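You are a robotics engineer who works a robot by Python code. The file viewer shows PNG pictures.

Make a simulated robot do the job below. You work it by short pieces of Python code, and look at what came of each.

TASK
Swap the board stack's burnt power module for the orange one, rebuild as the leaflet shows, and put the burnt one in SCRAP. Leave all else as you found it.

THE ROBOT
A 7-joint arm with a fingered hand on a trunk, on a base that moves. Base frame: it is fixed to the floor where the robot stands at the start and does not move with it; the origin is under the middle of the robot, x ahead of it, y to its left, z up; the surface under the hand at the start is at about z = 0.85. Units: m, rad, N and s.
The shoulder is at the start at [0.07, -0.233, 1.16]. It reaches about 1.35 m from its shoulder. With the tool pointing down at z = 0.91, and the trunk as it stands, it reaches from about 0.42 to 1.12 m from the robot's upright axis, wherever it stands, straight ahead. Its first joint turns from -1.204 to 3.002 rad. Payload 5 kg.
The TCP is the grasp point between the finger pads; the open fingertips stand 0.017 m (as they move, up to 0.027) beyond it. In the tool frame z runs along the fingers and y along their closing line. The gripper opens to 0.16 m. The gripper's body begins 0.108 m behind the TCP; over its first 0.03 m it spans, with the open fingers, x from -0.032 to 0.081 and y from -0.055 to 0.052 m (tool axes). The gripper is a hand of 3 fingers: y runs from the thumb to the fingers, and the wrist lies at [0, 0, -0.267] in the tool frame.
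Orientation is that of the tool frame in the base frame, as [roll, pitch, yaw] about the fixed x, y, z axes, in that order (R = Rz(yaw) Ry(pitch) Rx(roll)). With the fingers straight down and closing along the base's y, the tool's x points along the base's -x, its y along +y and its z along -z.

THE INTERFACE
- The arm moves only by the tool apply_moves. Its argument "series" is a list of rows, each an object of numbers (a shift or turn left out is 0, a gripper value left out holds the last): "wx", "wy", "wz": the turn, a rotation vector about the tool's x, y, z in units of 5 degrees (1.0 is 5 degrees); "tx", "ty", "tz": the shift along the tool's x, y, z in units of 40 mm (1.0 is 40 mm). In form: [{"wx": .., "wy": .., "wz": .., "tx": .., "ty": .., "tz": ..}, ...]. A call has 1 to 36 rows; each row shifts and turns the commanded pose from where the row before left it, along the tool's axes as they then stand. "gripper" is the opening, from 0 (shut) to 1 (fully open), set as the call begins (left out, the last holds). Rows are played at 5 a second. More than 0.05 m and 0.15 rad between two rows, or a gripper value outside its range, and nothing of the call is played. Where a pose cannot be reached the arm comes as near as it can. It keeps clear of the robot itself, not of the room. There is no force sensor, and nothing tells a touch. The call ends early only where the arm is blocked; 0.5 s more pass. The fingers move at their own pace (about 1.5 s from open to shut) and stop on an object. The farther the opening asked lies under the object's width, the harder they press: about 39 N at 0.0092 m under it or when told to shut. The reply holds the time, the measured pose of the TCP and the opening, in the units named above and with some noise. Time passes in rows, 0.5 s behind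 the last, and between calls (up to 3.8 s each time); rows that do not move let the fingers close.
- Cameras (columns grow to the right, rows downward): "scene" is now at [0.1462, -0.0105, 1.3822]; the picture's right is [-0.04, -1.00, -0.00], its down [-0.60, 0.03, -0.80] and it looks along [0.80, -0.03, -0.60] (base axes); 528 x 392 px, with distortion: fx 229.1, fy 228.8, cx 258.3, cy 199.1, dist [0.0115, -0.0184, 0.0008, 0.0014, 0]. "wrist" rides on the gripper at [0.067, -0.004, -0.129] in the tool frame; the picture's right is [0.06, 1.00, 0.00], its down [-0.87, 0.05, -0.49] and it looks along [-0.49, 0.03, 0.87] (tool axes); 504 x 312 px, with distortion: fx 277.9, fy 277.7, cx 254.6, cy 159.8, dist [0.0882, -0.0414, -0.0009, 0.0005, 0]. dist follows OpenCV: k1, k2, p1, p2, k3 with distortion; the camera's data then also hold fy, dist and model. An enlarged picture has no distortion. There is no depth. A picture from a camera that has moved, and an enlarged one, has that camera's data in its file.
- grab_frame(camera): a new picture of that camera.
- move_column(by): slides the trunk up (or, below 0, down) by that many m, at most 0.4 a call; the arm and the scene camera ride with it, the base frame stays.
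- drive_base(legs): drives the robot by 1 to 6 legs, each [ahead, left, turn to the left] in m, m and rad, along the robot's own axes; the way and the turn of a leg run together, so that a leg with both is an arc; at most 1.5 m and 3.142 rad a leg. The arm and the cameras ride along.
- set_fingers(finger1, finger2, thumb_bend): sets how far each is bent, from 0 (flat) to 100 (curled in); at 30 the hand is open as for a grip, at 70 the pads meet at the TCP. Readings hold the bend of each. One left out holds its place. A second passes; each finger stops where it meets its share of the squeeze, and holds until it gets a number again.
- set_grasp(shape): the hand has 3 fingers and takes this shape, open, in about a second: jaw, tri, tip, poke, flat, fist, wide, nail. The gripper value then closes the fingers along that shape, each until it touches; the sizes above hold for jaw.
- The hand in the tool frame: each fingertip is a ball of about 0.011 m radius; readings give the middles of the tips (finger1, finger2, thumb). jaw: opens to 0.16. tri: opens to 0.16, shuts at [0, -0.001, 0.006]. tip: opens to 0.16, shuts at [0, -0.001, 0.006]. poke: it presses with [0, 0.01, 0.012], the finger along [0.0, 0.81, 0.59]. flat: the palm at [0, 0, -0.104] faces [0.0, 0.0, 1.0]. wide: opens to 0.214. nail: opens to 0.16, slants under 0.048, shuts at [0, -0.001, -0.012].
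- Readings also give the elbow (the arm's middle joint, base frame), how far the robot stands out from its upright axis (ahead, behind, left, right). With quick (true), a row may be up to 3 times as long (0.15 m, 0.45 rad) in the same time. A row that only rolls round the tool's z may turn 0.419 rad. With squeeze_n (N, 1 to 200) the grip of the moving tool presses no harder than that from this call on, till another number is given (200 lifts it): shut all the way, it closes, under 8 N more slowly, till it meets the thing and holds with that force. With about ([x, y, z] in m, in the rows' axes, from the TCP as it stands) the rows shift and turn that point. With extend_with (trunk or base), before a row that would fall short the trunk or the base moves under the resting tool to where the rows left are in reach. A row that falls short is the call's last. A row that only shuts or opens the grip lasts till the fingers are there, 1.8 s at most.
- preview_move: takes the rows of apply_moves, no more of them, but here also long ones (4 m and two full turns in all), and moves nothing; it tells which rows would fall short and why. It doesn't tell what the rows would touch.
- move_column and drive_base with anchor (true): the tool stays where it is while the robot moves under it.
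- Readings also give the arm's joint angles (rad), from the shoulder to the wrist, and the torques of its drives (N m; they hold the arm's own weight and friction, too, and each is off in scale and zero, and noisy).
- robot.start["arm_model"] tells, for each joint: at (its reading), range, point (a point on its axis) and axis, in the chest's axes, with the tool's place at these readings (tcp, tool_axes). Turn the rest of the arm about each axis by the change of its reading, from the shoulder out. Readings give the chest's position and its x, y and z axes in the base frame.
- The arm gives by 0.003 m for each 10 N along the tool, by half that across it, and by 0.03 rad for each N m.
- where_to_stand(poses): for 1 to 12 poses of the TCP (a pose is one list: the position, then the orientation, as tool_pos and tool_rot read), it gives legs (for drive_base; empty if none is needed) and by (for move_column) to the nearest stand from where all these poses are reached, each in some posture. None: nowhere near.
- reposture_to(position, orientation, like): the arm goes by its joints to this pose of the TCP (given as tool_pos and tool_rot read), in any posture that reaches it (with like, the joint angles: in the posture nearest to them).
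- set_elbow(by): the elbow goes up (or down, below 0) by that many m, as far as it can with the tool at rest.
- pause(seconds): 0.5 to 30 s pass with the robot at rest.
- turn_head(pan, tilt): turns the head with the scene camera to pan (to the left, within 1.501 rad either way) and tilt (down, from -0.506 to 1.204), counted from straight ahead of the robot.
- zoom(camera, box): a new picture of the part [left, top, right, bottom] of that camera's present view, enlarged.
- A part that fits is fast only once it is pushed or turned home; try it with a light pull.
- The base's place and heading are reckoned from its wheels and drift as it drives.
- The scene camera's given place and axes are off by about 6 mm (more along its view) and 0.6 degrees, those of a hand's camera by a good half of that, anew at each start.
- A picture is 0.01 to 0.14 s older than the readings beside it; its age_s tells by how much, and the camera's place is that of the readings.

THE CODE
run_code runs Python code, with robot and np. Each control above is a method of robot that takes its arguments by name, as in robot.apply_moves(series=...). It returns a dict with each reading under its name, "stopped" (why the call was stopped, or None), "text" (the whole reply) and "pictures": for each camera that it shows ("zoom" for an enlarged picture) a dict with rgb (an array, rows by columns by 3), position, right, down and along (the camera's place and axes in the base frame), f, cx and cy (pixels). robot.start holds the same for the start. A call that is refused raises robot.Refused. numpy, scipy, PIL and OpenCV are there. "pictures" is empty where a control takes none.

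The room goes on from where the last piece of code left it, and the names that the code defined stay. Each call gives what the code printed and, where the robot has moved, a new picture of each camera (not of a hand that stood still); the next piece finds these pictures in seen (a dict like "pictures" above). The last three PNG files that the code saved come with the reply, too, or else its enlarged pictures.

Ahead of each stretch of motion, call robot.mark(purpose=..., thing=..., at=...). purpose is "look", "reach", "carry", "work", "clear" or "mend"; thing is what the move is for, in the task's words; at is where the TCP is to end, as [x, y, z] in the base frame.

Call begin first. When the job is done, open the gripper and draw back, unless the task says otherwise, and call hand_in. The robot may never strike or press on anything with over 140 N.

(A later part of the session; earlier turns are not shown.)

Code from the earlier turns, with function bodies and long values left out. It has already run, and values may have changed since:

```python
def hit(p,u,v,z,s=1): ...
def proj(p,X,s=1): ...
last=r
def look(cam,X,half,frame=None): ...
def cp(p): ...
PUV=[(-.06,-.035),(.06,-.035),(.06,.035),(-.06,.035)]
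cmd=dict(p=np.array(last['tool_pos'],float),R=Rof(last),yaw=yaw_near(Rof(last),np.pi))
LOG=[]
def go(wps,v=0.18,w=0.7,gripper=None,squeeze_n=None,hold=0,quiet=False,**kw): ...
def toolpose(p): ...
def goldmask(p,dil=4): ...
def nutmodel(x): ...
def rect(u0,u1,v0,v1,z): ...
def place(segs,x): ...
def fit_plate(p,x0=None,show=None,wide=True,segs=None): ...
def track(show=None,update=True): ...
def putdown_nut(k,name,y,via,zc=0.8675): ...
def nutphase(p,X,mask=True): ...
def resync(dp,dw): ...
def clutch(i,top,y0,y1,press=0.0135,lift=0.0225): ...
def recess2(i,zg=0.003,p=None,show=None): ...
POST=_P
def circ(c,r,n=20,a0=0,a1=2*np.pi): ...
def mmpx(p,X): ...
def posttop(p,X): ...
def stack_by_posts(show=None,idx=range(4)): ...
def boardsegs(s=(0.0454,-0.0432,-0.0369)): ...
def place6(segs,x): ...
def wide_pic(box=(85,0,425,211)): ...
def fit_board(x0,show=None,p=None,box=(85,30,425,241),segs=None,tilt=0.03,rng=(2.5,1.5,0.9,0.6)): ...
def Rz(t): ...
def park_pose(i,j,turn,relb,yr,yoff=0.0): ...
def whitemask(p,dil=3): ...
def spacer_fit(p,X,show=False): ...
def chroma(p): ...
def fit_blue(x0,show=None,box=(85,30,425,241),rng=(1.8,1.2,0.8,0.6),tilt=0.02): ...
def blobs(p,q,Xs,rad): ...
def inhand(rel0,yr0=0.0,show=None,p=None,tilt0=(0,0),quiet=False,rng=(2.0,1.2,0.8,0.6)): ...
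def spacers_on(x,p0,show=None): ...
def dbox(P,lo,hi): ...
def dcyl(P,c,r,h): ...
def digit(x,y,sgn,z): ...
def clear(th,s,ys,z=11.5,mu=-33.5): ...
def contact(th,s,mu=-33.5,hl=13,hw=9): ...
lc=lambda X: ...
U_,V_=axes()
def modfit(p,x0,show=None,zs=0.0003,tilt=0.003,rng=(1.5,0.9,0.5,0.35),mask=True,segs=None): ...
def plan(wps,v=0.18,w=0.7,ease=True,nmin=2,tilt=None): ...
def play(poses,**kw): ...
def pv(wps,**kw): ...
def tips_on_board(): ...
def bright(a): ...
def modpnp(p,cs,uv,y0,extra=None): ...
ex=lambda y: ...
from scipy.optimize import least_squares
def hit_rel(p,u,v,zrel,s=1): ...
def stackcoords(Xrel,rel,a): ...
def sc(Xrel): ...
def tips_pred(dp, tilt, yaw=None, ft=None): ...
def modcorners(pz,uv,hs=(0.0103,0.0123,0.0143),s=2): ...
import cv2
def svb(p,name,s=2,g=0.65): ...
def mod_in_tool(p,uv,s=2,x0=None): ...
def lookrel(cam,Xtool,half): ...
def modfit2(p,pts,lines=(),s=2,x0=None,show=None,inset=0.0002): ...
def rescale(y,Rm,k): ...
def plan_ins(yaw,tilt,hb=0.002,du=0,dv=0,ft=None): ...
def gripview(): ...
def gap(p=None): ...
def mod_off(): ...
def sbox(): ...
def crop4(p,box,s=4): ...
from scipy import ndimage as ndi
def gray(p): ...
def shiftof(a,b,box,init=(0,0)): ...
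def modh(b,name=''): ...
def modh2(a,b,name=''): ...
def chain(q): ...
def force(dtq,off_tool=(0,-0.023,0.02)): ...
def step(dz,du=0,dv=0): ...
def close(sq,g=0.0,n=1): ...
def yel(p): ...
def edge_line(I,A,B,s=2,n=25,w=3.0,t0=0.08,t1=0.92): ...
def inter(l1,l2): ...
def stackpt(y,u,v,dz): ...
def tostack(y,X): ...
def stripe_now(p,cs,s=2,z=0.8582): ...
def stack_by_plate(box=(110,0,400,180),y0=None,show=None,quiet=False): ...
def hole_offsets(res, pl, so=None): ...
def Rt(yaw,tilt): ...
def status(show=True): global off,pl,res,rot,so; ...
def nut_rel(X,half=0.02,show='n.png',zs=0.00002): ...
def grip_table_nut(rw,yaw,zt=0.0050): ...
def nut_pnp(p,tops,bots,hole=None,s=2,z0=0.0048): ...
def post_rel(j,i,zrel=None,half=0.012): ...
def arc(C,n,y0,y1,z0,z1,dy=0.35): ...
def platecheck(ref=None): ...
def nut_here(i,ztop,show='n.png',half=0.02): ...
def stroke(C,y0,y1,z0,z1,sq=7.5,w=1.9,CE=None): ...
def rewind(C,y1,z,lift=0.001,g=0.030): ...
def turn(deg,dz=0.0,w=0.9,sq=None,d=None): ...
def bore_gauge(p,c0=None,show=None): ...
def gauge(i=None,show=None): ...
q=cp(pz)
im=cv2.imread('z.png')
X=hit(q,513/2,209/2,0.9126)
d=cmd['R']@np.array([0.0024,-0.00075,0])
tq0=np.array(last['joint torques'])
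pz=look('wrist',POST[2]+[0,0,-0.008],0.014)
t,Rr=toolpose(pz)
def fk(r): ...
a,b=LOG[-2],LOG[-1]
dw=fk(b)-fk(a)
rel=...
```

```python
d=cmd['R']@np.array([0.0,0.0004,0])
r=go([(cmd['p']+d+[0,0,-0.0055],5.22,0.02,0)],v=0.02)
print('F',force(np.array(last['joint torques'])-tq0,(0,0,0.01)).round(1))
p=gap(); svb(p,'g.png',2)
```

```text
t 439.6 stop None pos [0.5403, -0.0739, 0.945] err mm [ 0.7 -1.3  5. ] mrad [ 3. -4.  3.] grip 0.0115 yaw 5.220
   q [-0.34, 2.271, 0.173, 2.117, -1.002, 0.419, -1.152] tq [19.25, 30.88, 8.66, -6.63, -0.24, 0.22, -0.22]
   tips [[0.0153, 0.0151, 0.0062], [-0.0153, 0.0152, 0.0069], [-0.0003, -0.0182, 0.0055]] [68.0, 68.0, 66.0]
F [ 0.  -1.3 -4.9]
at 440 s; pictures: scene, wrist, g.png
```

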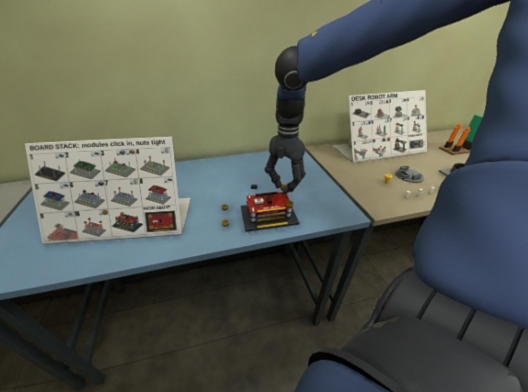

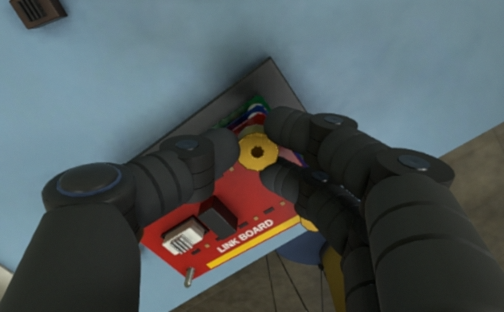

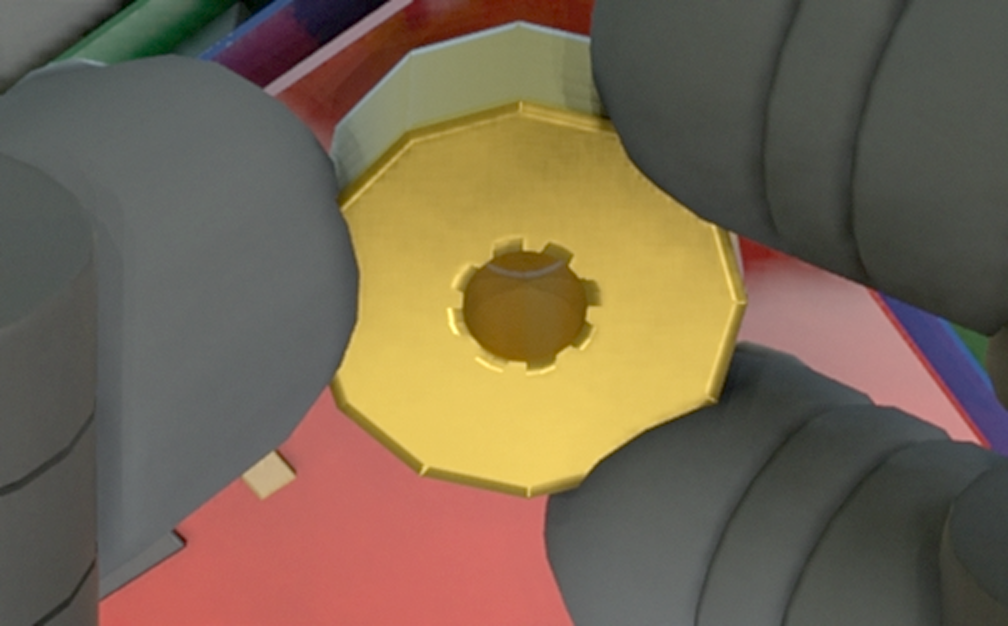

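```python
t,Rr=toolpose(p); q=cp(p)
print(PUV)
def edge_uv(q,t,pts,zrel):
    return [hit(q,u/2,v/2,t[2]+zrel)-t for u,v in pts]
# first hover picture (same zoom box, same hand orientation): edges relative to the post's foot
foot0=Rr@np.array([0.0022,0.00145,0.0413])
b0=edge_uv(q,t,[(172,55),(254,2)],-0.0413); r0=edge_uv(q,t,[(932,316),(1006,418)],-0.0413)
print('first: back',[round((x-foot0)@V_*1000,2) for x in b0],'right',[round((x-foot0)@U_*1000,2) for x in r0])
db=np.mean([(x-foot0)@V_ for x in b0]); dr=np.mean([(x-foot0)@U_ for x in r0])
for zr in (-0.030,-0.031,-0.032,-0.033):
    b1=edge_uv(q,t,[(270,95),(408,2)],zr); r1=edge_uv(q,t,[(870,291),(988,443)],zr)
    v=np.mean([x@V_ for x in b1])-db; u=np.mean([x@U_ for x in r1])-dr
    X=u*U_+v*V_+[0,0,zr]
    rel=post_rel(0,2,zrel=zr+0.0143)
    print(zr,'by edges',(Rr.T@X*1000).round(2),'by FL post',(Rr.T@rel*1000).round(2))
print(nut_pnp(p,[(520,101),(411,137),(746,301),(716,401),(528,496),(421,473)],[(520,22),(410,52)],hole=np.array([524,305])))
pz=robot.zoom(camera='wrist',box=[240,141,276,163])['pictures']['zoom']; svb(pz,'z.png',2,0.5)
```

```text
[(-0.06, -0.035), (0.06, -0.035), (0.06, 0.035), (-0.06, 0.035)]
first: back [np.float64(10.22), np.float64(9.97)] right [np.float64(10.12), np.float64(10.05)]
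-0.03 by edges [ 0.12  2.97 29.99] by FL post [ 1.5   3.38 15.68]
-0.031 by edges [-0.23  3.02 30.99] by FL post [ 0.14  3.1  16.69]
-0.032 by edges [-0.58  3.06 31.99] by FL post [-1.23  2.81 17.69]
-0.033 by edges [-0.92  3.11 32.99] by FL post [-2.6   2.53 18.69]
nut top in tool [-2.35  2.46  7.66] bottom [-3.45  2.32 22.62] tilt deg [ 0.5 -4.2] res 4.6
(array([-0.0024,  0.0025,  0.0077]), array([-0.0035,  0.0023,  0.0226]))
at 440 s; pictures: post.png, z.png
```

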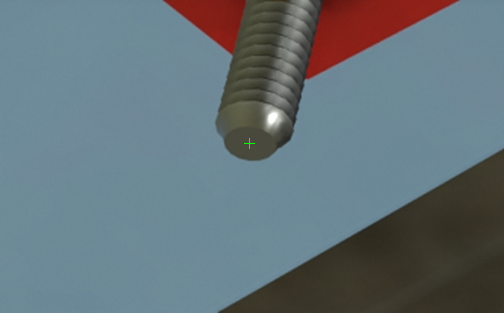

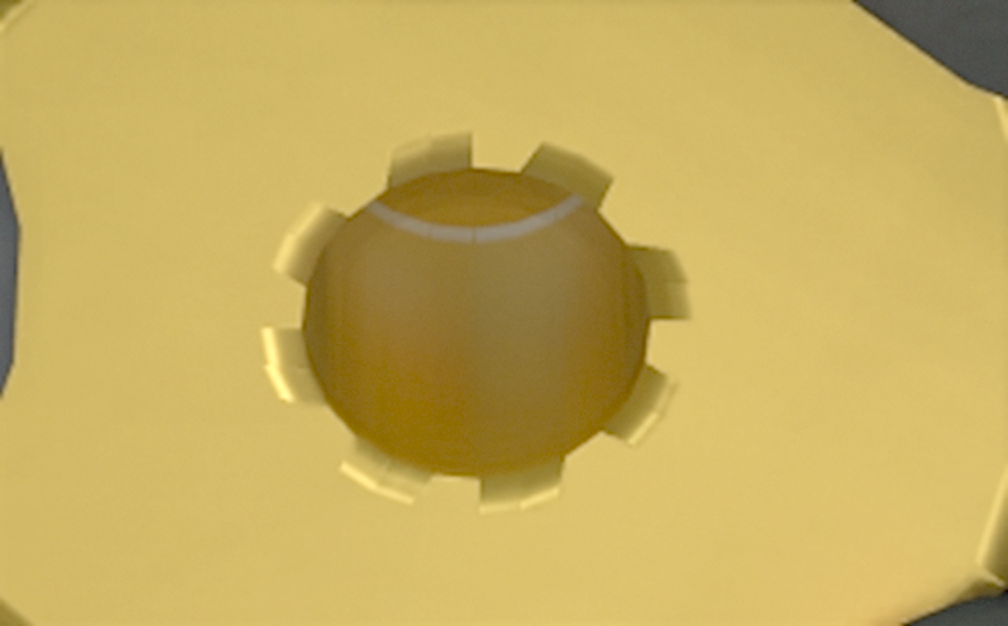

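```python
d=cmd['R']@np.array([0.0,0.0011,0])
r=go([(cmd['p']+d+[0,0,0.0003],5.22,0.02,0)],v=0.02)
print('F',force(np.array(last['joint torques'])-tq0,(0,0,0.01)).round(1))
p=gap(); svb(p,'g.png',2)
rel=post_rel(0,2,zrel=-0.0165); print('by FL post',(cmd['R'].T@rel*1000).round(2))
```

```text
t 440.2 stop None pos [0.5402, -0.0724, 0.9447] err mm [1.6 0.7 4.4] mrad [ 3. -4.  3.] grip 0.0118 yaw 5.220
   q [-0.339, 2.269, 0.171, 2.117, -1.002, 0.417, -1.152] tq [19.7, 30.52, 8.6, -6.1, -0.42, 0.11, -0.26]
   tips [[0.0153, 0.0151, 0.0062], [-0.0153, 0.0145, 0.0064], [0.0001, -0.0191, 0.0059]] [68.0, 68.0, 66.0]
F [ 0.6 -1.2 -4.8]
by FL post [-0.1   2.09 16.5 ]
at 440 s; pictures: scene, wrist, g.png, post.png
```

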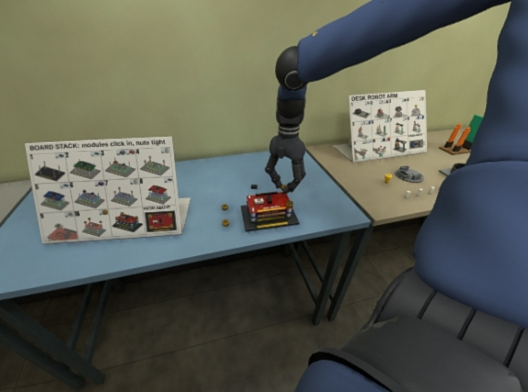

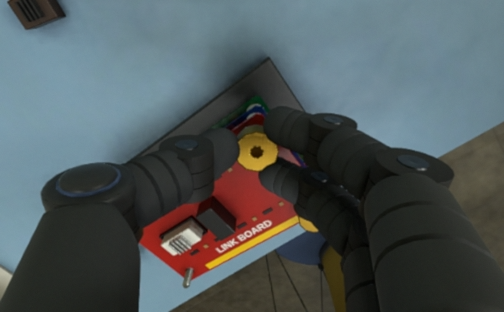

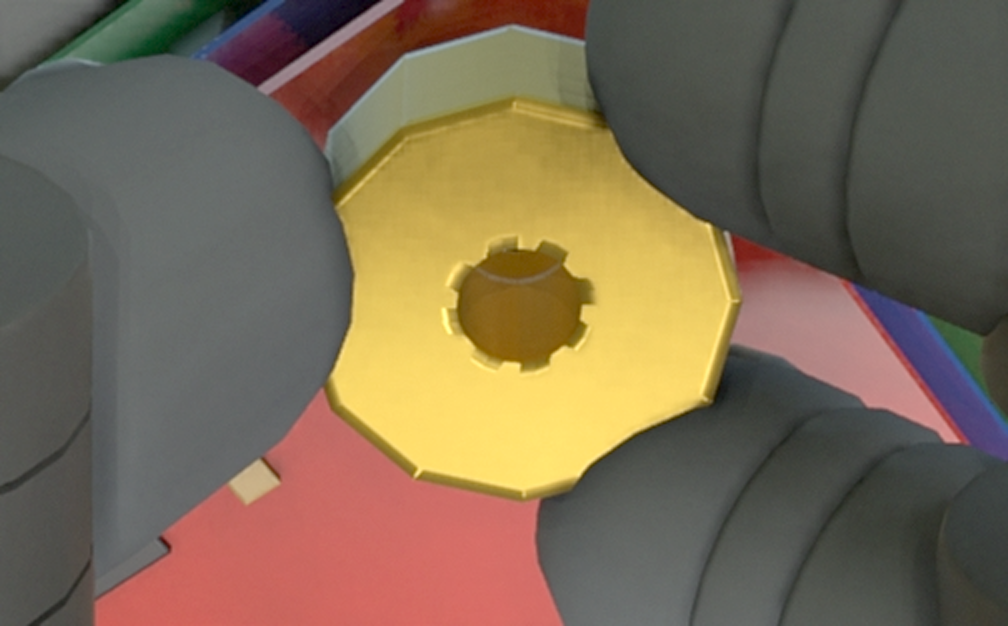

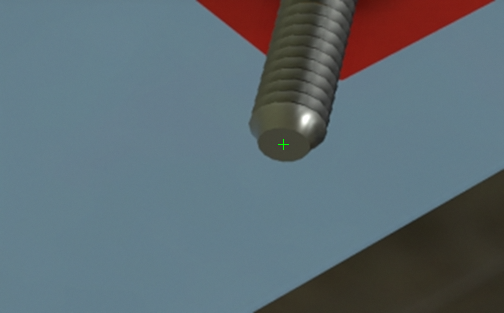

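```python
t,Rr=toolpose(p); q=cp(p)
def locate(p,back,right,j=0,i=2,db=0.0101,dr=0.0101):
    t,Rr=toolpose(p); q=cp(p)
    pp=look('wrist',POST[j],0.012); uv=np.array(posttop(pp,POST[j])[0]); t2,R2=toolpose(pp)
    out=[]
    for zr in np.arange(-0.026,-0.036,-0.0001):
        b1=edge_uv(q,t,back,zr); r1=edge_uv(q,t,right,zr)
        X=(np.mean([x@U_ for x in r1])-dr)*U_+(np.mean([x@V_ for x in b1])-db)*V_
        Y=hit(cp(pp),uv[0],uv[1],t2[2]+zr+0.0143)-t2+np.array(POST[i])-np.array(POST[j])
        out.append((np.linalg.norm((X-Y)[:2]),zr+0.0143,(Rr.T@X*1000).round(2)[:2],(Rr.T@Y*1000).round(2)[:2]))
    print(min(out,key=lambda o:o[0]))
locate(p,[(264,94),(402,2)],[(846,281),(963,442)])
print(nut_pnp(p,[(514,97),(406,133),(741,301),(711,402),(523,499),(416,476)],[(514,25),(403,56)],hole=np.array([519,305])))
ps=look('scene',POST[2]+[0,0,0.003],0.018); svb(ps,'z.png',2,0.6)
```

```text
(np.float64(4.864368884136128e-05), np.float64(-0.01709999999999997), array([-0.88,  1.94]), array([-0.92,  1.96]))
nut top in tool [-2.01  2.15  7.05] bottom [-3.57  1.95 21.97] tilt deg [ 0.7 -6. ] res 4.9
(array([-0.002 ,  0.0021,  0.0071]), array([-0.0036,  0.002 ,  0.022 ]))
at 440 s; pictures: z.png
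```

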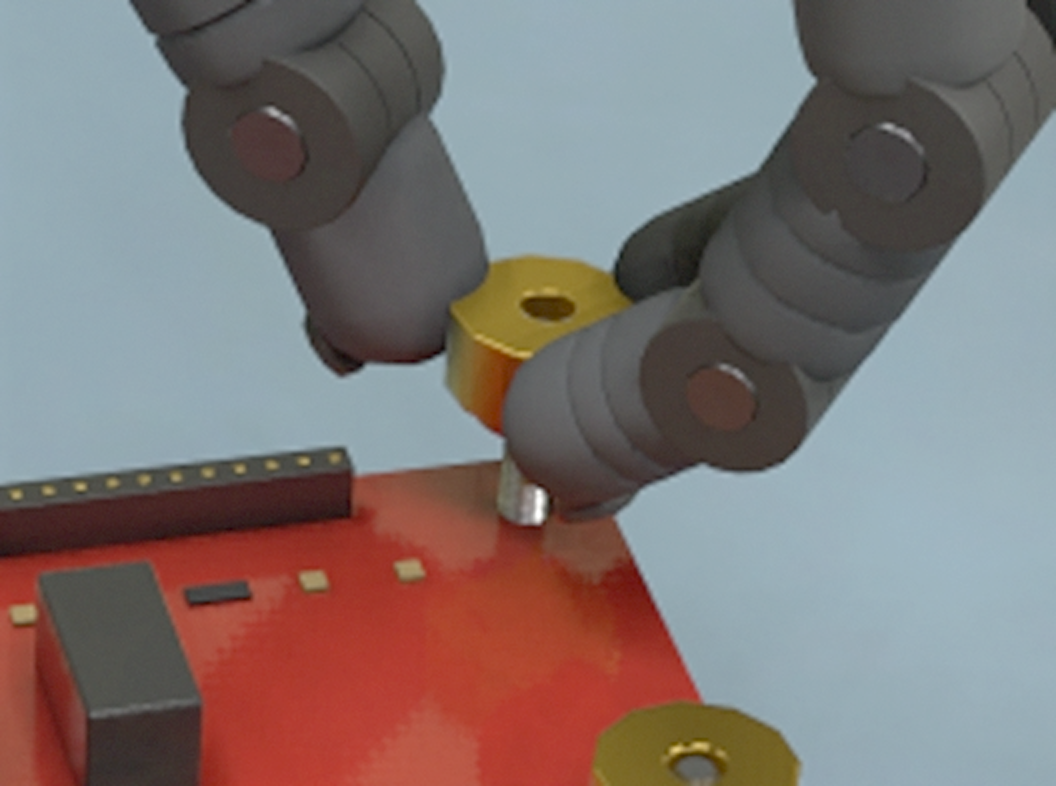

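```python
d=cmd['R']@np.array([-0.0012,0.0,0])
r=go([(cmd['p']+d+[0,0,0.0],5.22,0.02,0)],v=0.02)
print('F',force(np.array(last['joint torques'])-tq0,(0,0,0.01)).round(1))
p=gap(); svb(p,'g.png',2)
```

```text
t 440.9 stop None pos [0.5385, -0.073, 0.9421] err mm [ 0.4 -0.9  1.8] mrad [ 5. -3.  3.] grip 0.0113 yaw 5.220
   q [-0.339, 2.267, 0.171, 2.122, -1.002, 0.415, -1.15] tq [21.89, 31.58, 9.54, -7.56, -0.81, -0.11, -0.17]
   tips [[0.0153, 0.0151, 0.0062], [-0.0154, 0.0143, 0.0053], [0.0001, -0.0191, 0.0059]] [68.0, 68.0, 66.0]
F [ 1.9 -0.8 -0.5]
at 441 s; pictures: scene, wrist, g.png
```

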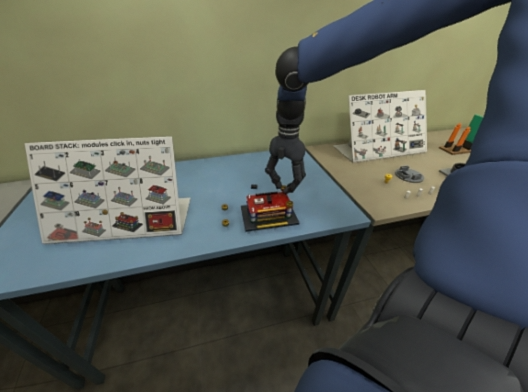

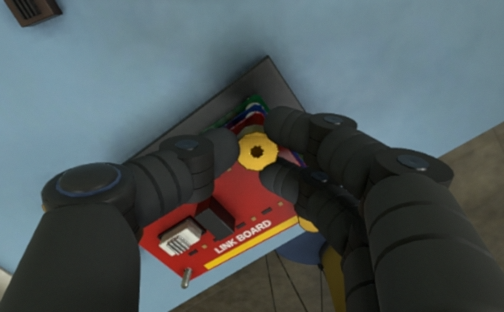

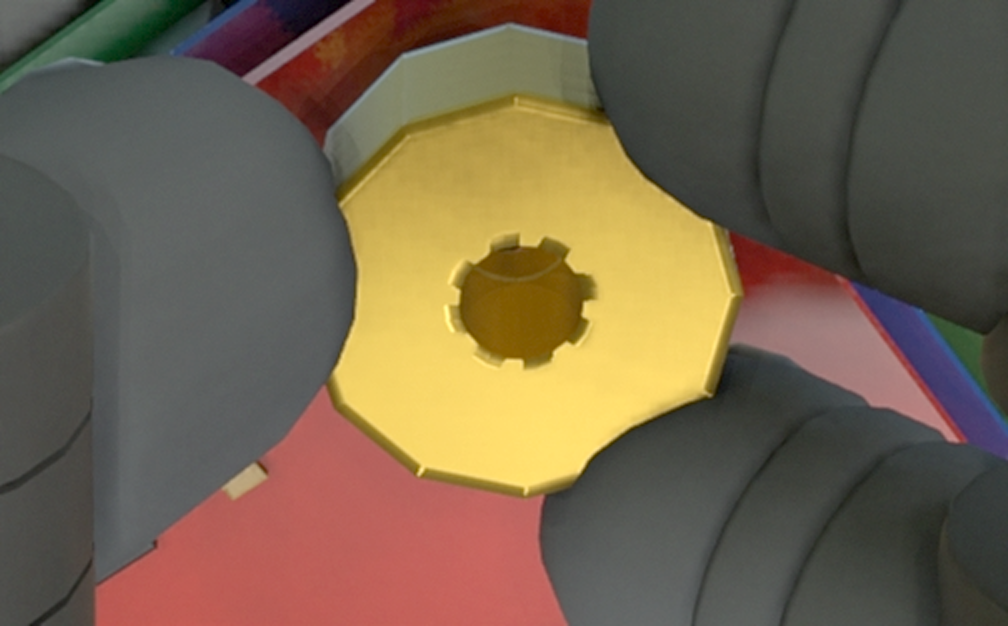

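```python
d=cmd['R']@np.array([0.0,-0.0003,0])
r=go([(np.r_[(cmd['p']+d)[:2],0.9322],5.22,0.02,0)],v=0.02)
print('F',force(np.array(last['joint torques'])-tq0,(0,0,0.01)).round(1), cmd['p'])
p=gap(); svb(p,'g.png',2); dg=bore_gauge(p,show='b.png')
```

```text
t 442.2 stop None pos [0.5384, -0.0717, 0.9351] err mm [0.1 0.2 2.9] mrad [ 5. -3.  3.] grip 0.0111 yaw 5.220
   q [-0.353, 2.264, 0.171, 2.124, -0.993, 0.401, -1.147] tq [22.8, 32.18, 9.61, -8.11, -1.0, -0.49, -0.19]
   tips [[0.0153, 0.0151, 0.0062], [-0.0149, 0.0149, 0.0076], [0.0001, -0.0191, 0.0059]] [68.0, 68.0, 66.0]
F [2.7 0.3 0.7] [ 0.5383 -0.0719  0.9322]
at 442 s; pictures: scene, wrist, g.png
```

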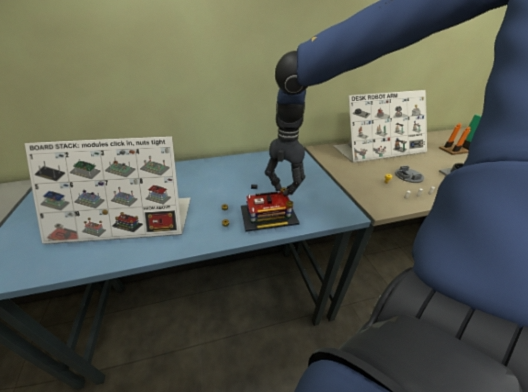

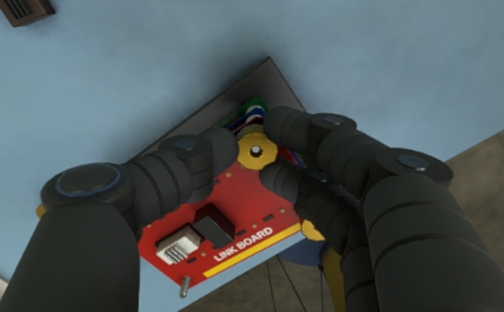

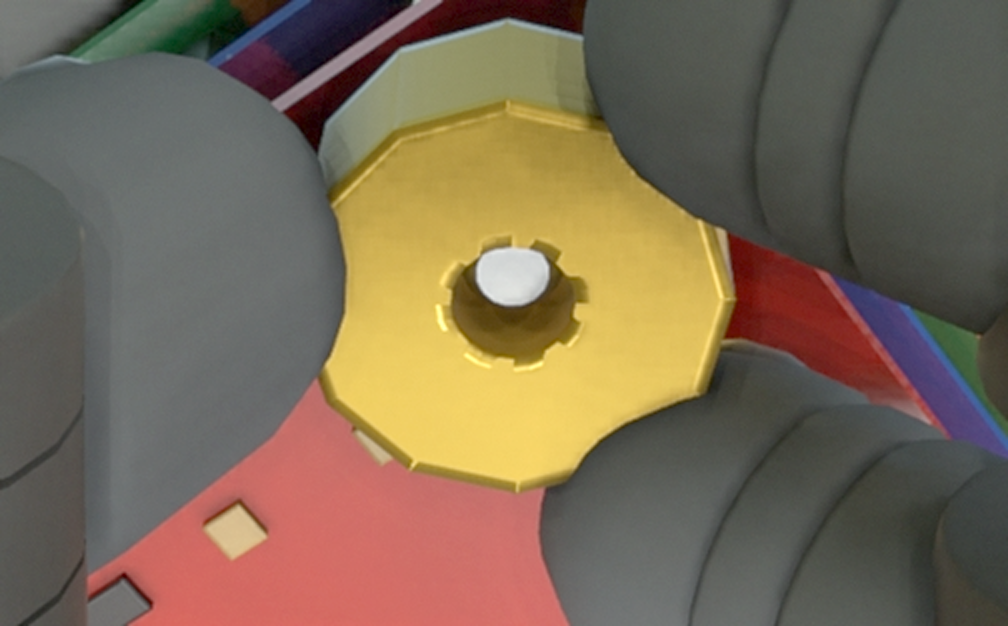

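```python
dg=bore_gauge(p,c0=(257,151),show='b.png')
t,Rr=toolpose(p)
X=hit(cp(p),257,151,t[2]-0.004); print((Rr.T@(X-t)*1000).round(2))
print([ (l['t'],l['joint torques']) for l in LOG[-7:]])
```

```text
bore gauge: depth 3.60 mm, side -0.01, r bore 3.43 tip 1.99
[-0.02  1.69  4.  ]
[(435.0, [19.58, 39.06, 12.11, -5.88, -0.19, -0.09, -0.2]), (437.7, [21.05, 32.63, 10.99, -8.69, -0.11, 0.0, -0.19]), (438.5, [21.92, 32.48, 10.79, -8.09, -0.12, -0.16, -0.18]), (439.6, [19.25, 30.88, 8.66, -6.63, -0.24, 0.22, -0.22]), (440.2, [19.7, 30.52, 8.6, -6.1, -0.42, 0.11, -0.26]), (440.9, [21.89, 31.58, 9.54, -7.56, -0.81, -0.11, -0.17]), (442.2, [22.8, 32.18, 9.61, -8.11, -1.0, -0.49, -0.19])]
at 442 s; pictures: b.png
```

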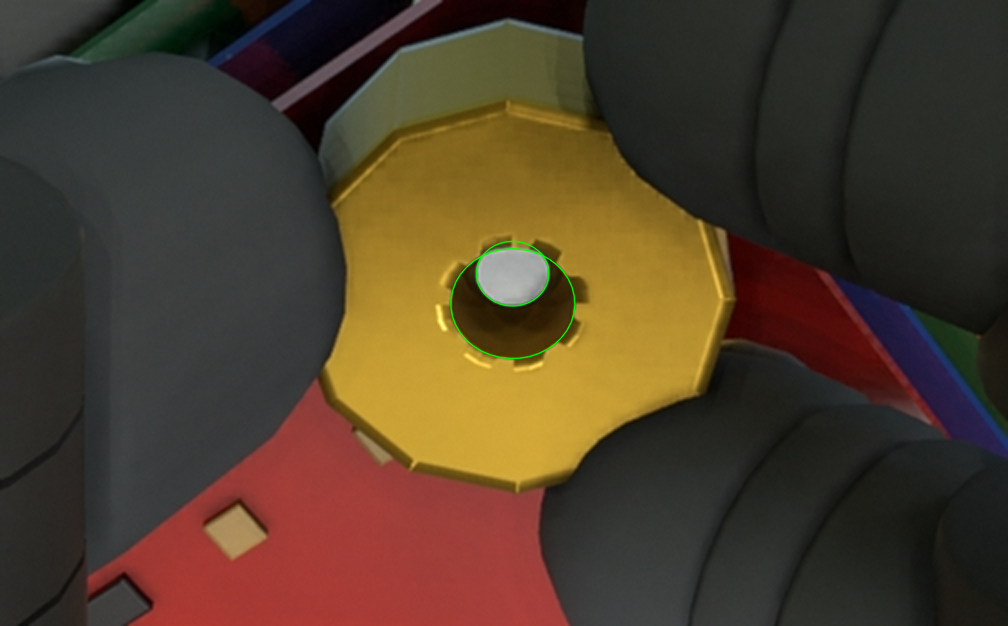

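```python
C2=cmd['p']-0.0007*U_+cmd['R']@np.array([0,0.0021,0]); print('C-POST',((C2-POST[2])*1000).round(2))
robot.mark(purpose='work',thing='back-right nut',at=[float(C2[0]),float(C2[1]),0.934])
S8=sbox()
r=go(arc(C2,np.array([0,0.0021]),5.22,3.92,0.9322,0.9320),v=0.1,w=1.2)
print('F',force(np.array(last['joint torques'])-tq0,(0,0,0.01)).round(1))
p=gap(); svb(p,'g.png',2); dg=bore_gauge(p,c0=(257,151),show='b.png')
```

```text
C-POST [ 0.44 -0.61  5.32]
t 444.1 stop None pos [0.5387, -0.0736, 0.9344] err mm [0.5 0.2 2.4] mrad [-5.  2.  1.] grip 0.0105 yaw 3.920
   q [-0.382, 2.201, 0.255, 2.115, -1.096, 0.382, 0.136] tq [23.34, 32.79, 11.08, -8.76, -0.71, -0.8, -0.2]
   tips [[0.0153, 0.0151, 0.0062], [-0.0149, 0.0149, 0.0076], [0.0002, -0.0184, 0.0049]] [68.0, 67.0, 67.0]
F [2.1 1.5 2. ]
bore gauge: depth -1.12 mm, side -0.27, r bore 3.30 tip 2.14
at 444 s; pictures: scene, wrist, g.png, b.png
```

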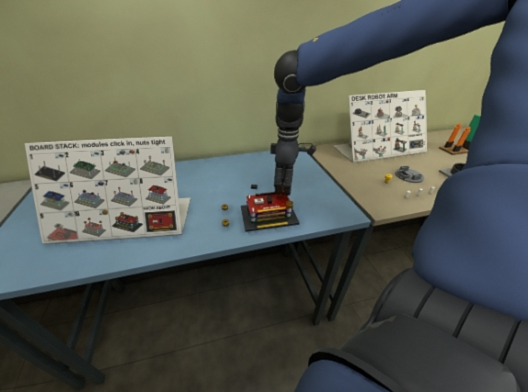

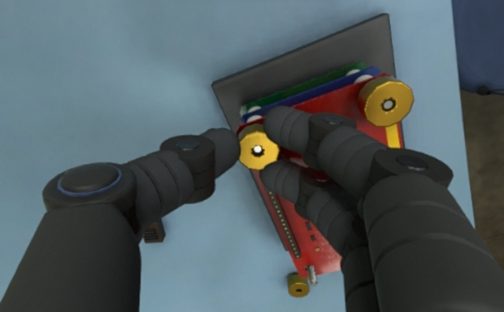

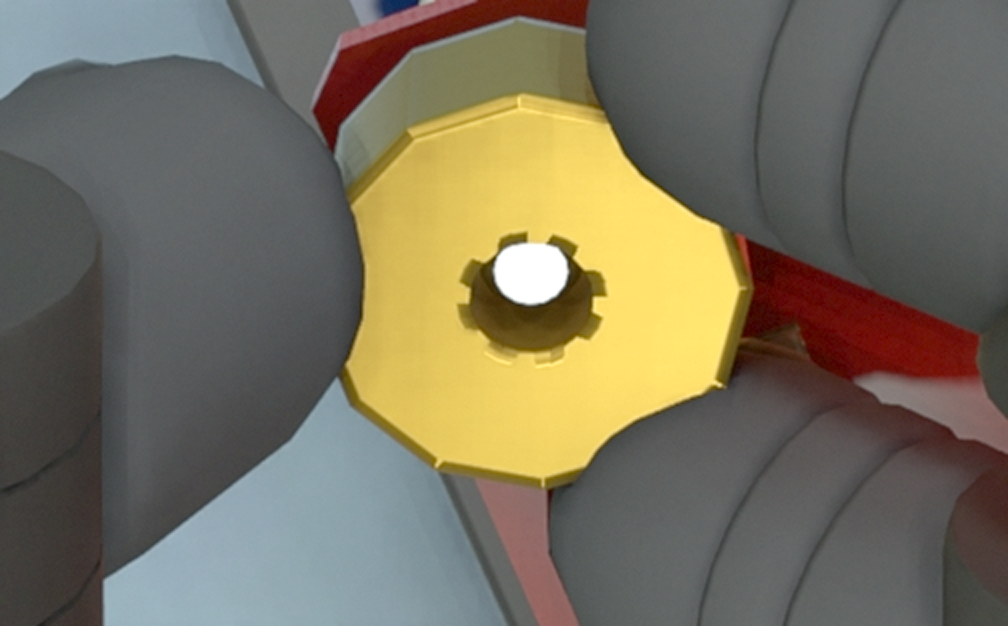

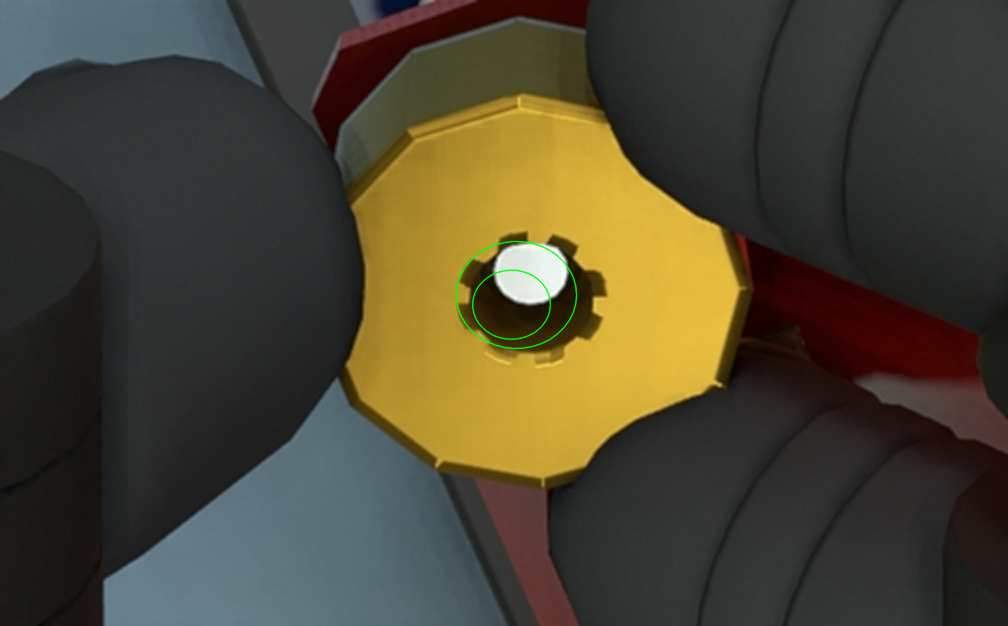

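```python
def bg(p,dg,show='b.png',c=None):
    """depth of the post tip in the nut's bore; dg = expected depth (m)"""
    q=cp(p); im=p['rgb'].astype(float); mx=im.max(2); mn=im.min(2)
    ppm=q['f']/abs((0.9269-q['position'][2])/q['along'][2])*0.001
    Y=(im[...,0]+im[...,1])/2-im[...,2]
    gold=ndi.binary_opening((Y>0.3*mx)&(im[...,1]>0.55*im[...,0])&(mx>40),iterations=1)
    if c is None:
        grey=ndi.binary_opening(((mx-mn)<0.33*mx)&(mn>25),iterations=2)
        lab,n=ndi.label(grey); best=None
        for k in range(1,n+1):
            m=lab==k; A=m.sum()
            if 6*ppm**2<A<40*ppm**2:
                ring=ndi.binary_dilation(m,iterations=int(4*ppm))&~ndi.binary_dilation(m,iterations=int(3*ppm)); s=gold[ring].mean()
                if best is None or s>best[0]: best=(s,m)
        cy,cx=ndi.center_of_mass(best[1])
    else: cx,cy=c
    z=0.9269
    def circle(I,X,r,sign,w):
        for it in range(4):
            pts=[]
            for a in np.radians(np.arange(0,360,5)):
                rs=np.linspace(r-w,r+w,21); P=np.array([np.array(proj(q,X+[rr*np.cos(a),rr*np.sin(a),0],1)).ravel()[:2] for rr in rs])
                pr=ndi.map_coordinates(I,[P[:,1],P[:,0]],order=1); g=sign*np.gradient(pr)
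                if g.max()<0.6: continue
                k=g.argmax(); gg=np.maximum(g-0.5*g.max(),0); gg[np.abs(np.arange(21)-k)>5]=0
                rr=(gg@rs)/gg.sum(); pts.append(X[:2]+rr*np.array([np.cos(a),np.sin(a)]))
            pts=np.array(pts)
            sol=least_squares(lambda y:(np.linalg.norm(pts-y[:2],axis=1)-y[2])*1000,[X[0],X[1],r],x_scale=0.001,loss='cauchy',f_scale=0.04)
            X=np.r_[sol.x[:2],z]; w=max(w*0.6,0.0004)
        return X,sol.x[2]
    Xt,rt=circle(im[...,2],hit(q,cx,cy,z),0.002,-1,0.0007)
    v=Xt-q['position']; h=v[:2]/np.linalg.norm(v[:2]); tan=np.linalg.norm(v[:2])/abs(v[2])
    Xb,rb=circle(np.log(np.maximum(im[...,0],0)+15)*40,Xt+np.r_[h*dg*tan,0],0.00335,1,0.0005)
    d=(Xb-Xt)[:2]; dep=d@h/tan; side=d[0]*h[1]-d[1]*h[0]
    if show:
        o=cv2.resize(p['rgb'],None,fx=2,fy=2,interpolation=cv2.INTER_CUBIC)[:,:,::-1].copy()
        for X,r in ((Xb,rb),(Xt,rt)):
            P=np.array([np.array(proj(q,X+[r*np.cos(a),r*np.sin(a),0],2)).ravel()[:2] for a in np.linspace(0,6.284,40)])
            cv2.polylines(o,[(P*8).astype(np.int32)],True,(0,255,0),1,cv2.LINE_AA,3)
        cv2.imwrite(show,o)
    t,Rr=toolpose(p)
    print('depth %.2f mm, side %.2f, r bore %.2f tip %.2f'%(dep*1000,side*1000,rb*1000,rt*1000),'post in tool',(Rr.T@(Xt-t)*1000).round(2))
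    return dep,Xt-t
dg=bg(p,0.0034)
```

```text
depth 3.29 mm, side 0.02, r bore 3.38 tip 1.99 post in tool [0.55 2.53 6.68]
at 444 s; pictures: b.png
```

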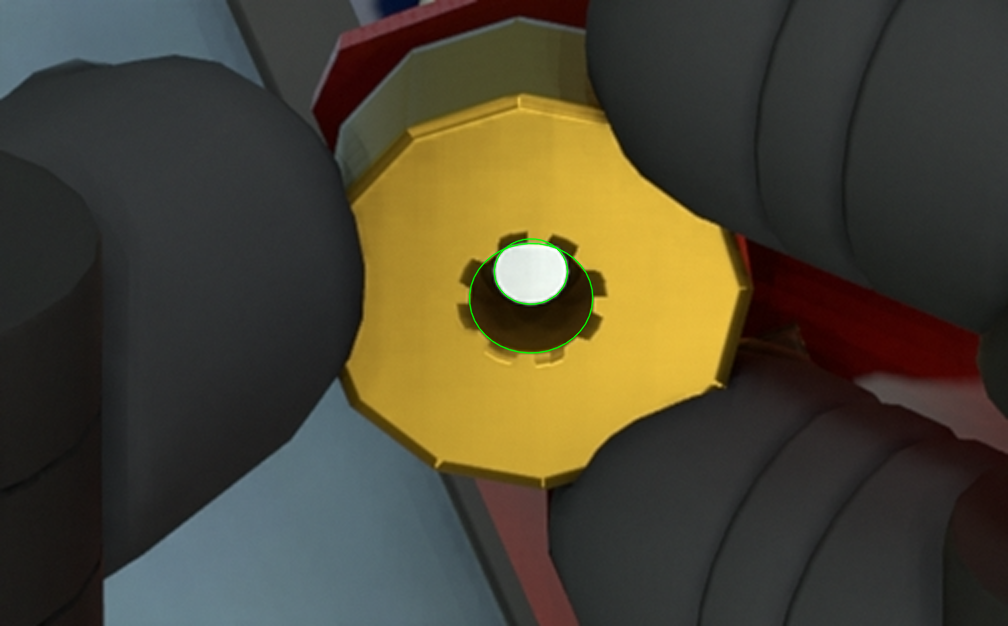

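```python
C2=np.array([0.5364,-0.0723,0])
rewind(C2,7.04,0.9385,lift=0.003)
tq0=np.array(last['joint torques'])
p=gap(); dg=bg(p,0.0033); print(last["joints allow a turn about the tool's z of"])
```

```text
t 447.6 stop None pos [0.5374, -0.0734, 0.9417] err mm [ 1.  -1.1  3.2] mrad [-4. -1.  7.] grip 0.0303 yaw 7.040
   q [-0.318, 2.393, 0.042, 2.131, -0.829, 0.447, -2.937] tq [22.5, 29.75, 9.05, -8.81, -0.09, -0.09, -0.13]
   tips [[0.015, 0.0253, 0.0067], [-0.0144, 0.026, 0.0074], [-0.0002, -0.0274, 0.005]] [63.0, 62.0, 62.0]
depth 3.53 mm, side -0.01, r bore 3.41 tip 1.99 post in tool [ 1.01 -0.74 14.78]
[5.934, 0.0]
at 448 s; pictures: scene, wrist, b.png
```

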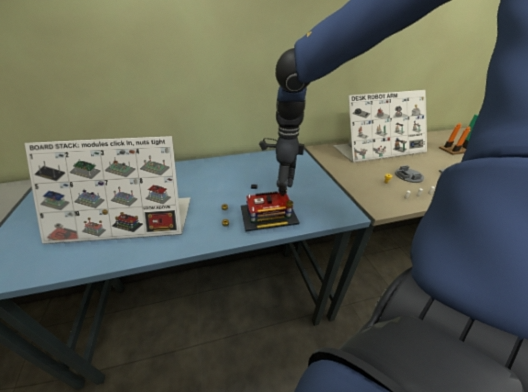

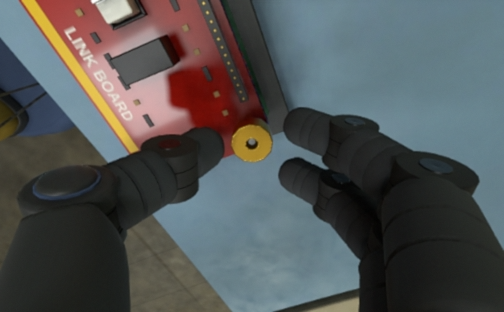

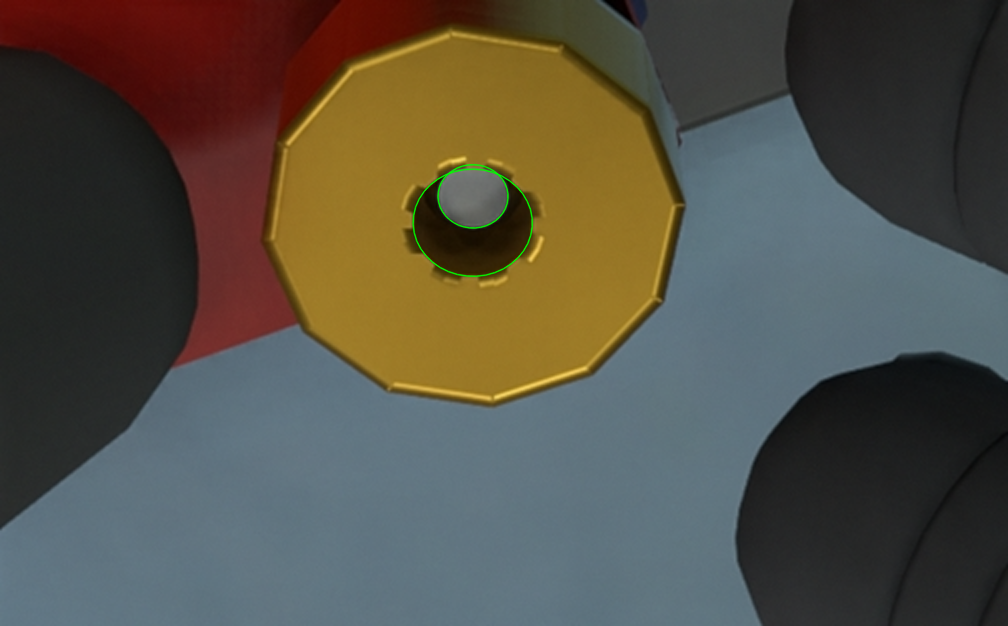

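```python
stroke(np.array([0.5365,-0.0714]),7.04,1.28,0.9378,0.9378,sq=7,w=1.9,CE=np.array([0.5365,-0.0720]))
p=gap(); dg=bg(p,0.0026); print(last["joints allow a turn about the tool's z of"]); s=platecheck(S8)
```

```text
t 452.7 stop None pos [0.5369, -0.072, 0.9428] err mm [0.4 0.  5. ] mrad [-5. -2. -4.] grip 0.0052 yaw 1.280
   q [-0.431, 2.108, 0.403, 2.108, -1.243, 0.36, 2.758] tq [20.16, 32.06, 11.39, -5.49, -0.23, 0.31, -0.24]
   tips [[0.0145, 0.0082, 0.0064], [-0.0154, 0.0092, 0.0059], [-0.0001, -0.0127, 0.0035]] [71.0, 70.0, 68.0]
   F [-0.6 -2.3  0.8]
Traceback (most recent call last):
  File "code221", line 3, in <module>
    p=gap(); dg=bg(p,0.0026); print(last["joints allow a turn about the tool's z of"]); s=platecheck(S8)
                ~~^^^^^^^^^^
  File "code219", line 16, in bg
    cy,cx=ndi.center_of_mass(best[1])
                             ~~~~^^^
TypeError: 'NoneType' object is not subscriptable
at 453 s; pictures: scene, wrist, 1251_zoom.png
```

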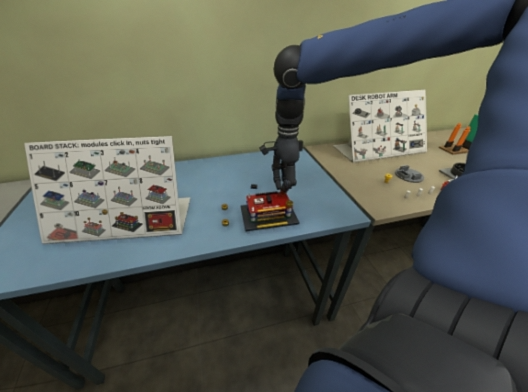

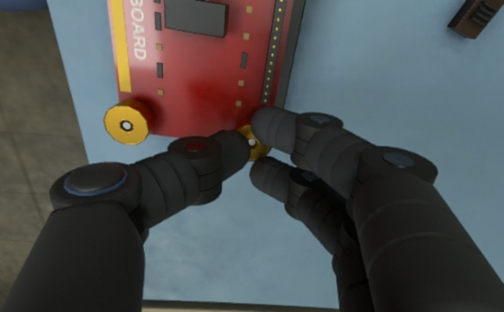

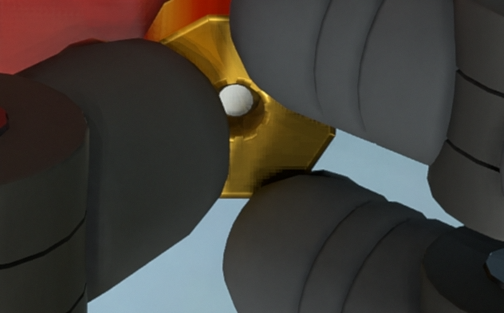

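```python
for l in LOG:
    tp=np.array(l['tool_pos'])
    if l['t']<260 and 0.925<tp[2]<0.955 and min(np.linalg.norm(tp[:2]-np.array(POST[i])[:2]) for i in (0,2,3))<0.008:
        i=int(np.argmin([np.linalg.norm(tp[:2]-np.array(POST[i])[:2]) for i in range(4)]))
        ft=np.array(l['fingertips'])
        print(l['t'],i,tp[2],'q7 %.2f'%l['joint angles'][6],'g',l['grip_width'],l['shape'],ft[:,1],l['bend'])
svb(p,'g.png',2,0.5)
ps=look('scene',POST[2]+[0,0,0.003],0.018); svb(ps,'z.png',2,0.6)
s=platecheck(S8)
```

```text
58.5 2 0.9512 q7 2.75 g 0.0296 tip [ 0.0257  0.0259 -0.0265] [63.0, 62.0, 63.0]
59.4 2 0.9395 q7 2.75 g 0.0296 tip [ 0.0257  0.0259 -0.0265] [63.0, 62.0, 63.0]
60.7 2 0.9399 q7 2.75 g 0.0086 tip [ 0.0095  0.0137 -0.0189] [70.0, 69.0, 66.0]
62.5 2 0.9414 q7 1.46 g 0.0055 tip [ 0.0094  0.0091 -0.0132] [71.0, 71.0, 68.0]
65.5 2 0.9401 q7 -2.79 g 0.0054 tip [ 0.0094  0.0081 -0.0106] [70.0, 71.0, 68.0]
70.1 2 0.9387 q7 2.75 g 0.0283 tip [ 0.0247  0.025  -0.0261] [63.0, 63.0, 63.0]
71.3 2 0.9383 q7 2.74 g 0.0201 fingers [ 0.0117  0.014  -0.0187] [69.0, 68.0, 66.0]
75.0 2 0.9412 q7 -2.80 g 0.019 fingers [ 0.0081  0.0085 -0.0219] [71.0, 71.0, 66.0]
79.0 2 0.9395 q7 2.75 g 0.0277 tip [ 0.0251  0.0234 -0.027 ] [63.0, 63.0, 63.0]
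80.3 2 0.9397 q7 2.75 g 0.0211 fingers [ 0.013   0.0134 -0.0202] [69.0, 69.0, 66.0]
84.1 2 0.9422 q7 -2.80 g 0.0189 fingers [ 0.0093  0.009  -0.0208] [71.0, 71.0, 66.0]
87.1 2 0.94 q7 0.71 g 0.0268 tip [ 0.0244  0.0249 -0.0256] [63.0, 63.0, 64.0]
88.3 2 0.9395 q7 0.71 g 0.0197 fingers [ 0.0138  0.0139 -0.0187] [69.0, 68.0, 66.0]
90.9 2 0.9435 q7 -2.77 g 0.0194 fingers [ 0.0142  0.0114 -0.0151] [67.0, 70.0, 67.0]
92.6 2 0.934 q7 -2.77 g 0.0296 tip [ 0.0254  0.0251 -0.0255] [62.0, 63.0, 62.0]
93.3 2 0.9337 q7 -2.77 g 0.0296 tip [ 0.0254  0.0251 -0.0255] [62.0, 63.0, 62.0]
95.2 2 0.937 q7 -2.77 g 0.0122 tip [ 0.0118  0.0132 -0.0212] [69.0, 69.0, 65.0]
103.9 0 0.9532 q7 3.03 g 0.0301 tip [ 0.0253  0.0246 -0.0265] [63.0, 63.0, 62.0]
105.2 0 0.9533 q7 3.02 g 0.0231 fingers [ 0.0122  0.0128 -0.0215] [69.0, 69.0, 65.0]
106.4 0 0.9413 q7 2.92 g 0.0208 fingers [ 0.0104  0.0108 -0.0215] [70.0, 70.0, 65.0]
110.8 0 0.9413 q7 -2.79 g 0.0043 tip [ 0.0076  0.008  -0.012 ] [71.0, 71.0, 68.0]
114.9 0 0.9453 q7 2.92 g 0.0 tip [ 0.0041  0.0038 -0.0078] [72.0, 72.0, 71.0]
118.7 0 0.9464 q7 -2.79 g 0.0 tip [ 0.0027  0.0038 -0.0078] [72.0, 72.0, 71.0]
123.0 0 0.9462 q7 2.91 g 0.0 tip [ 0.003   0.0038 -0.0071] [72.0, 72.0, 71.0]
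126.8 0 0.9473 q7 -2.79 g 0.0 tip [ 0.0032  0.0035 -0.0083] [72.0, 72.0, 71.0]
127.9 0 0.9518 q7 -2.79 g 0.0 tip [ 0.0053  0.0038 -0.0083] [72.0, 72.0, 70.0]
129.9 0 0.9494 q7 -0.38 g 0.0296 tip [ 0.0258  0.0252 -0.0259] [63.0, 63.0, 62.0]
130.9 0 0.9365 q7 -0.38 g 0.0296 tip [ 0.0258  0.0252 -0.0259] [63.0, 63.0, 62.0]
134.6 0 0.9422 q7 -2.80 g 0.0129 tip [ 0.0125  0.01   -0.019 ] [70.0, 70.0, 65.0]
137.0 0 0.9328 q7 -0.81 g 0.0281 tip [ 0.0242  0.0255 -0.0258] [63.0, 63.0, 63.0]
139.3 0 0.9379 q7 -1.36 g 0.0128 tip [ 0.0142  0.0145 -0.0205] [68.0, 69.0, 65.0]
146.1 3 0.953 q7 2.79 g 0.031 tip [ 0.0244  0.0252 -0.028 ] [63.0, 63.0, 62.0]
147.2 3 0.9531 q7 2.78 g 0.0256 fingers [ 0.0145  0.0151 -0.022 ] [67.0, 67.0, 65.0]
148.4 3 0.9388 q7 2.85 g 0.025 fingers [ 0.0155  0.0154 -0.022 ] [68.0, 68.0, 65.0]
153.6 3 0.9397 q7 -2.80 g 0.0042 tip [ 0.0083  0.0082 -0.012 ] [70.0, 71.0, 68.0]
158.0 3 0.9455 q7 2.85 g 0.0002 tip [ 0.0048  0.004  -0.0078] [72.0, 72.0, 71.0]
161.8 3 0.9455 q7 -2.80 g 0.0002 tip [ 0.0053  0.005  -0.0078] [72.0, 72.0, 70.0]
166.1 3 0.9452 q7 2.85 g 0.0002 tip [ 0.0049  0.0042 -0.0061] [72.0, 72.0, 70.0]
169.8 3 0.9456 q7 -2.81 g 0.0002 tip [ 0.003   0.0037 -0.0072] [72.0, 72.0, 71.0]
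174.1 3 0.9474 q7 2.84 g 0.0002 tip [ 0.0051  0.0037 -0.0072] [72.0, 72.0, 71.0]
176.1 3 0.9476 q7 0.47 g 0.0002 tip [ 0.0045  0.0037 -0.0072] [72.0, 72.0, 70.0]
176.9 3 0.9529 q7 0.47 g 0.0002 tip [ 0.0049  0.0054 -0.0072] [72.0, 72.0, 70.0]
178.2 3 0.9512 q7 0.79 g 0.0281 tip [ 0.0236  0.0249 -0.0263] [63.0, 63.0, 63.0]
180.2 3 0.9506 q7 2.85 g 0.0282 tip [ 0.0236  0.0249 -0.0263] [63.0, 63.0, 63.0]
181.2 3 0.9506 q7 2.85 g 0.029 fingers [ 0.0165  0.0166 -0.0246] [67.0, 67.0, 63.0]
182.1 3 0.9387 q7 2.85 g 0.0289 fingers [ 0.0165  0.0166 -0.0246] [67.0, 67.0, 63.0]
186.0 3 0.9398 q7 -2.17 g 0.0096 tip [ 0.0095  0.0094 -0.0192] [70.0, 70.0, 66.0]
187.3 3 0.9405 q7 -2.16 g 0.0305 fingers [ 0.017   0.0164 -0.026 ] [67.0, 67.0, 63.0]
188.3 3 0.9487 q7 -2.19 g 0.0306 fingers [ 0.0171  0.0157 -0.026 ] [67.0, 67.0, 63.0]
190.5 3 0.9487 q7 0.81 g 0.0272 tip [ 0.0241  0.0242 -0.026 ] [63.0, 63.0, 63.0]
191.5 3 0.9337 q7 0.81 g 0.0272 tip [ 0.0241  0.0242 -0.026 ] [63.0, 63.0, 63.0]
193.8 3 0.9395 q7 0.49 g 0.0101 tip [ 0.0126  0.0125 -0.0194] [69.0, 69.0, 66.0]
plate px: front-left [-1.17 -1.83] front-right [-0.94 -2.02] stripe end [-1.13 -1.87] (2.5 px/mm right, 1.5 px/mm toward me)
at 453 s; pictures: g.png, z.png
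```

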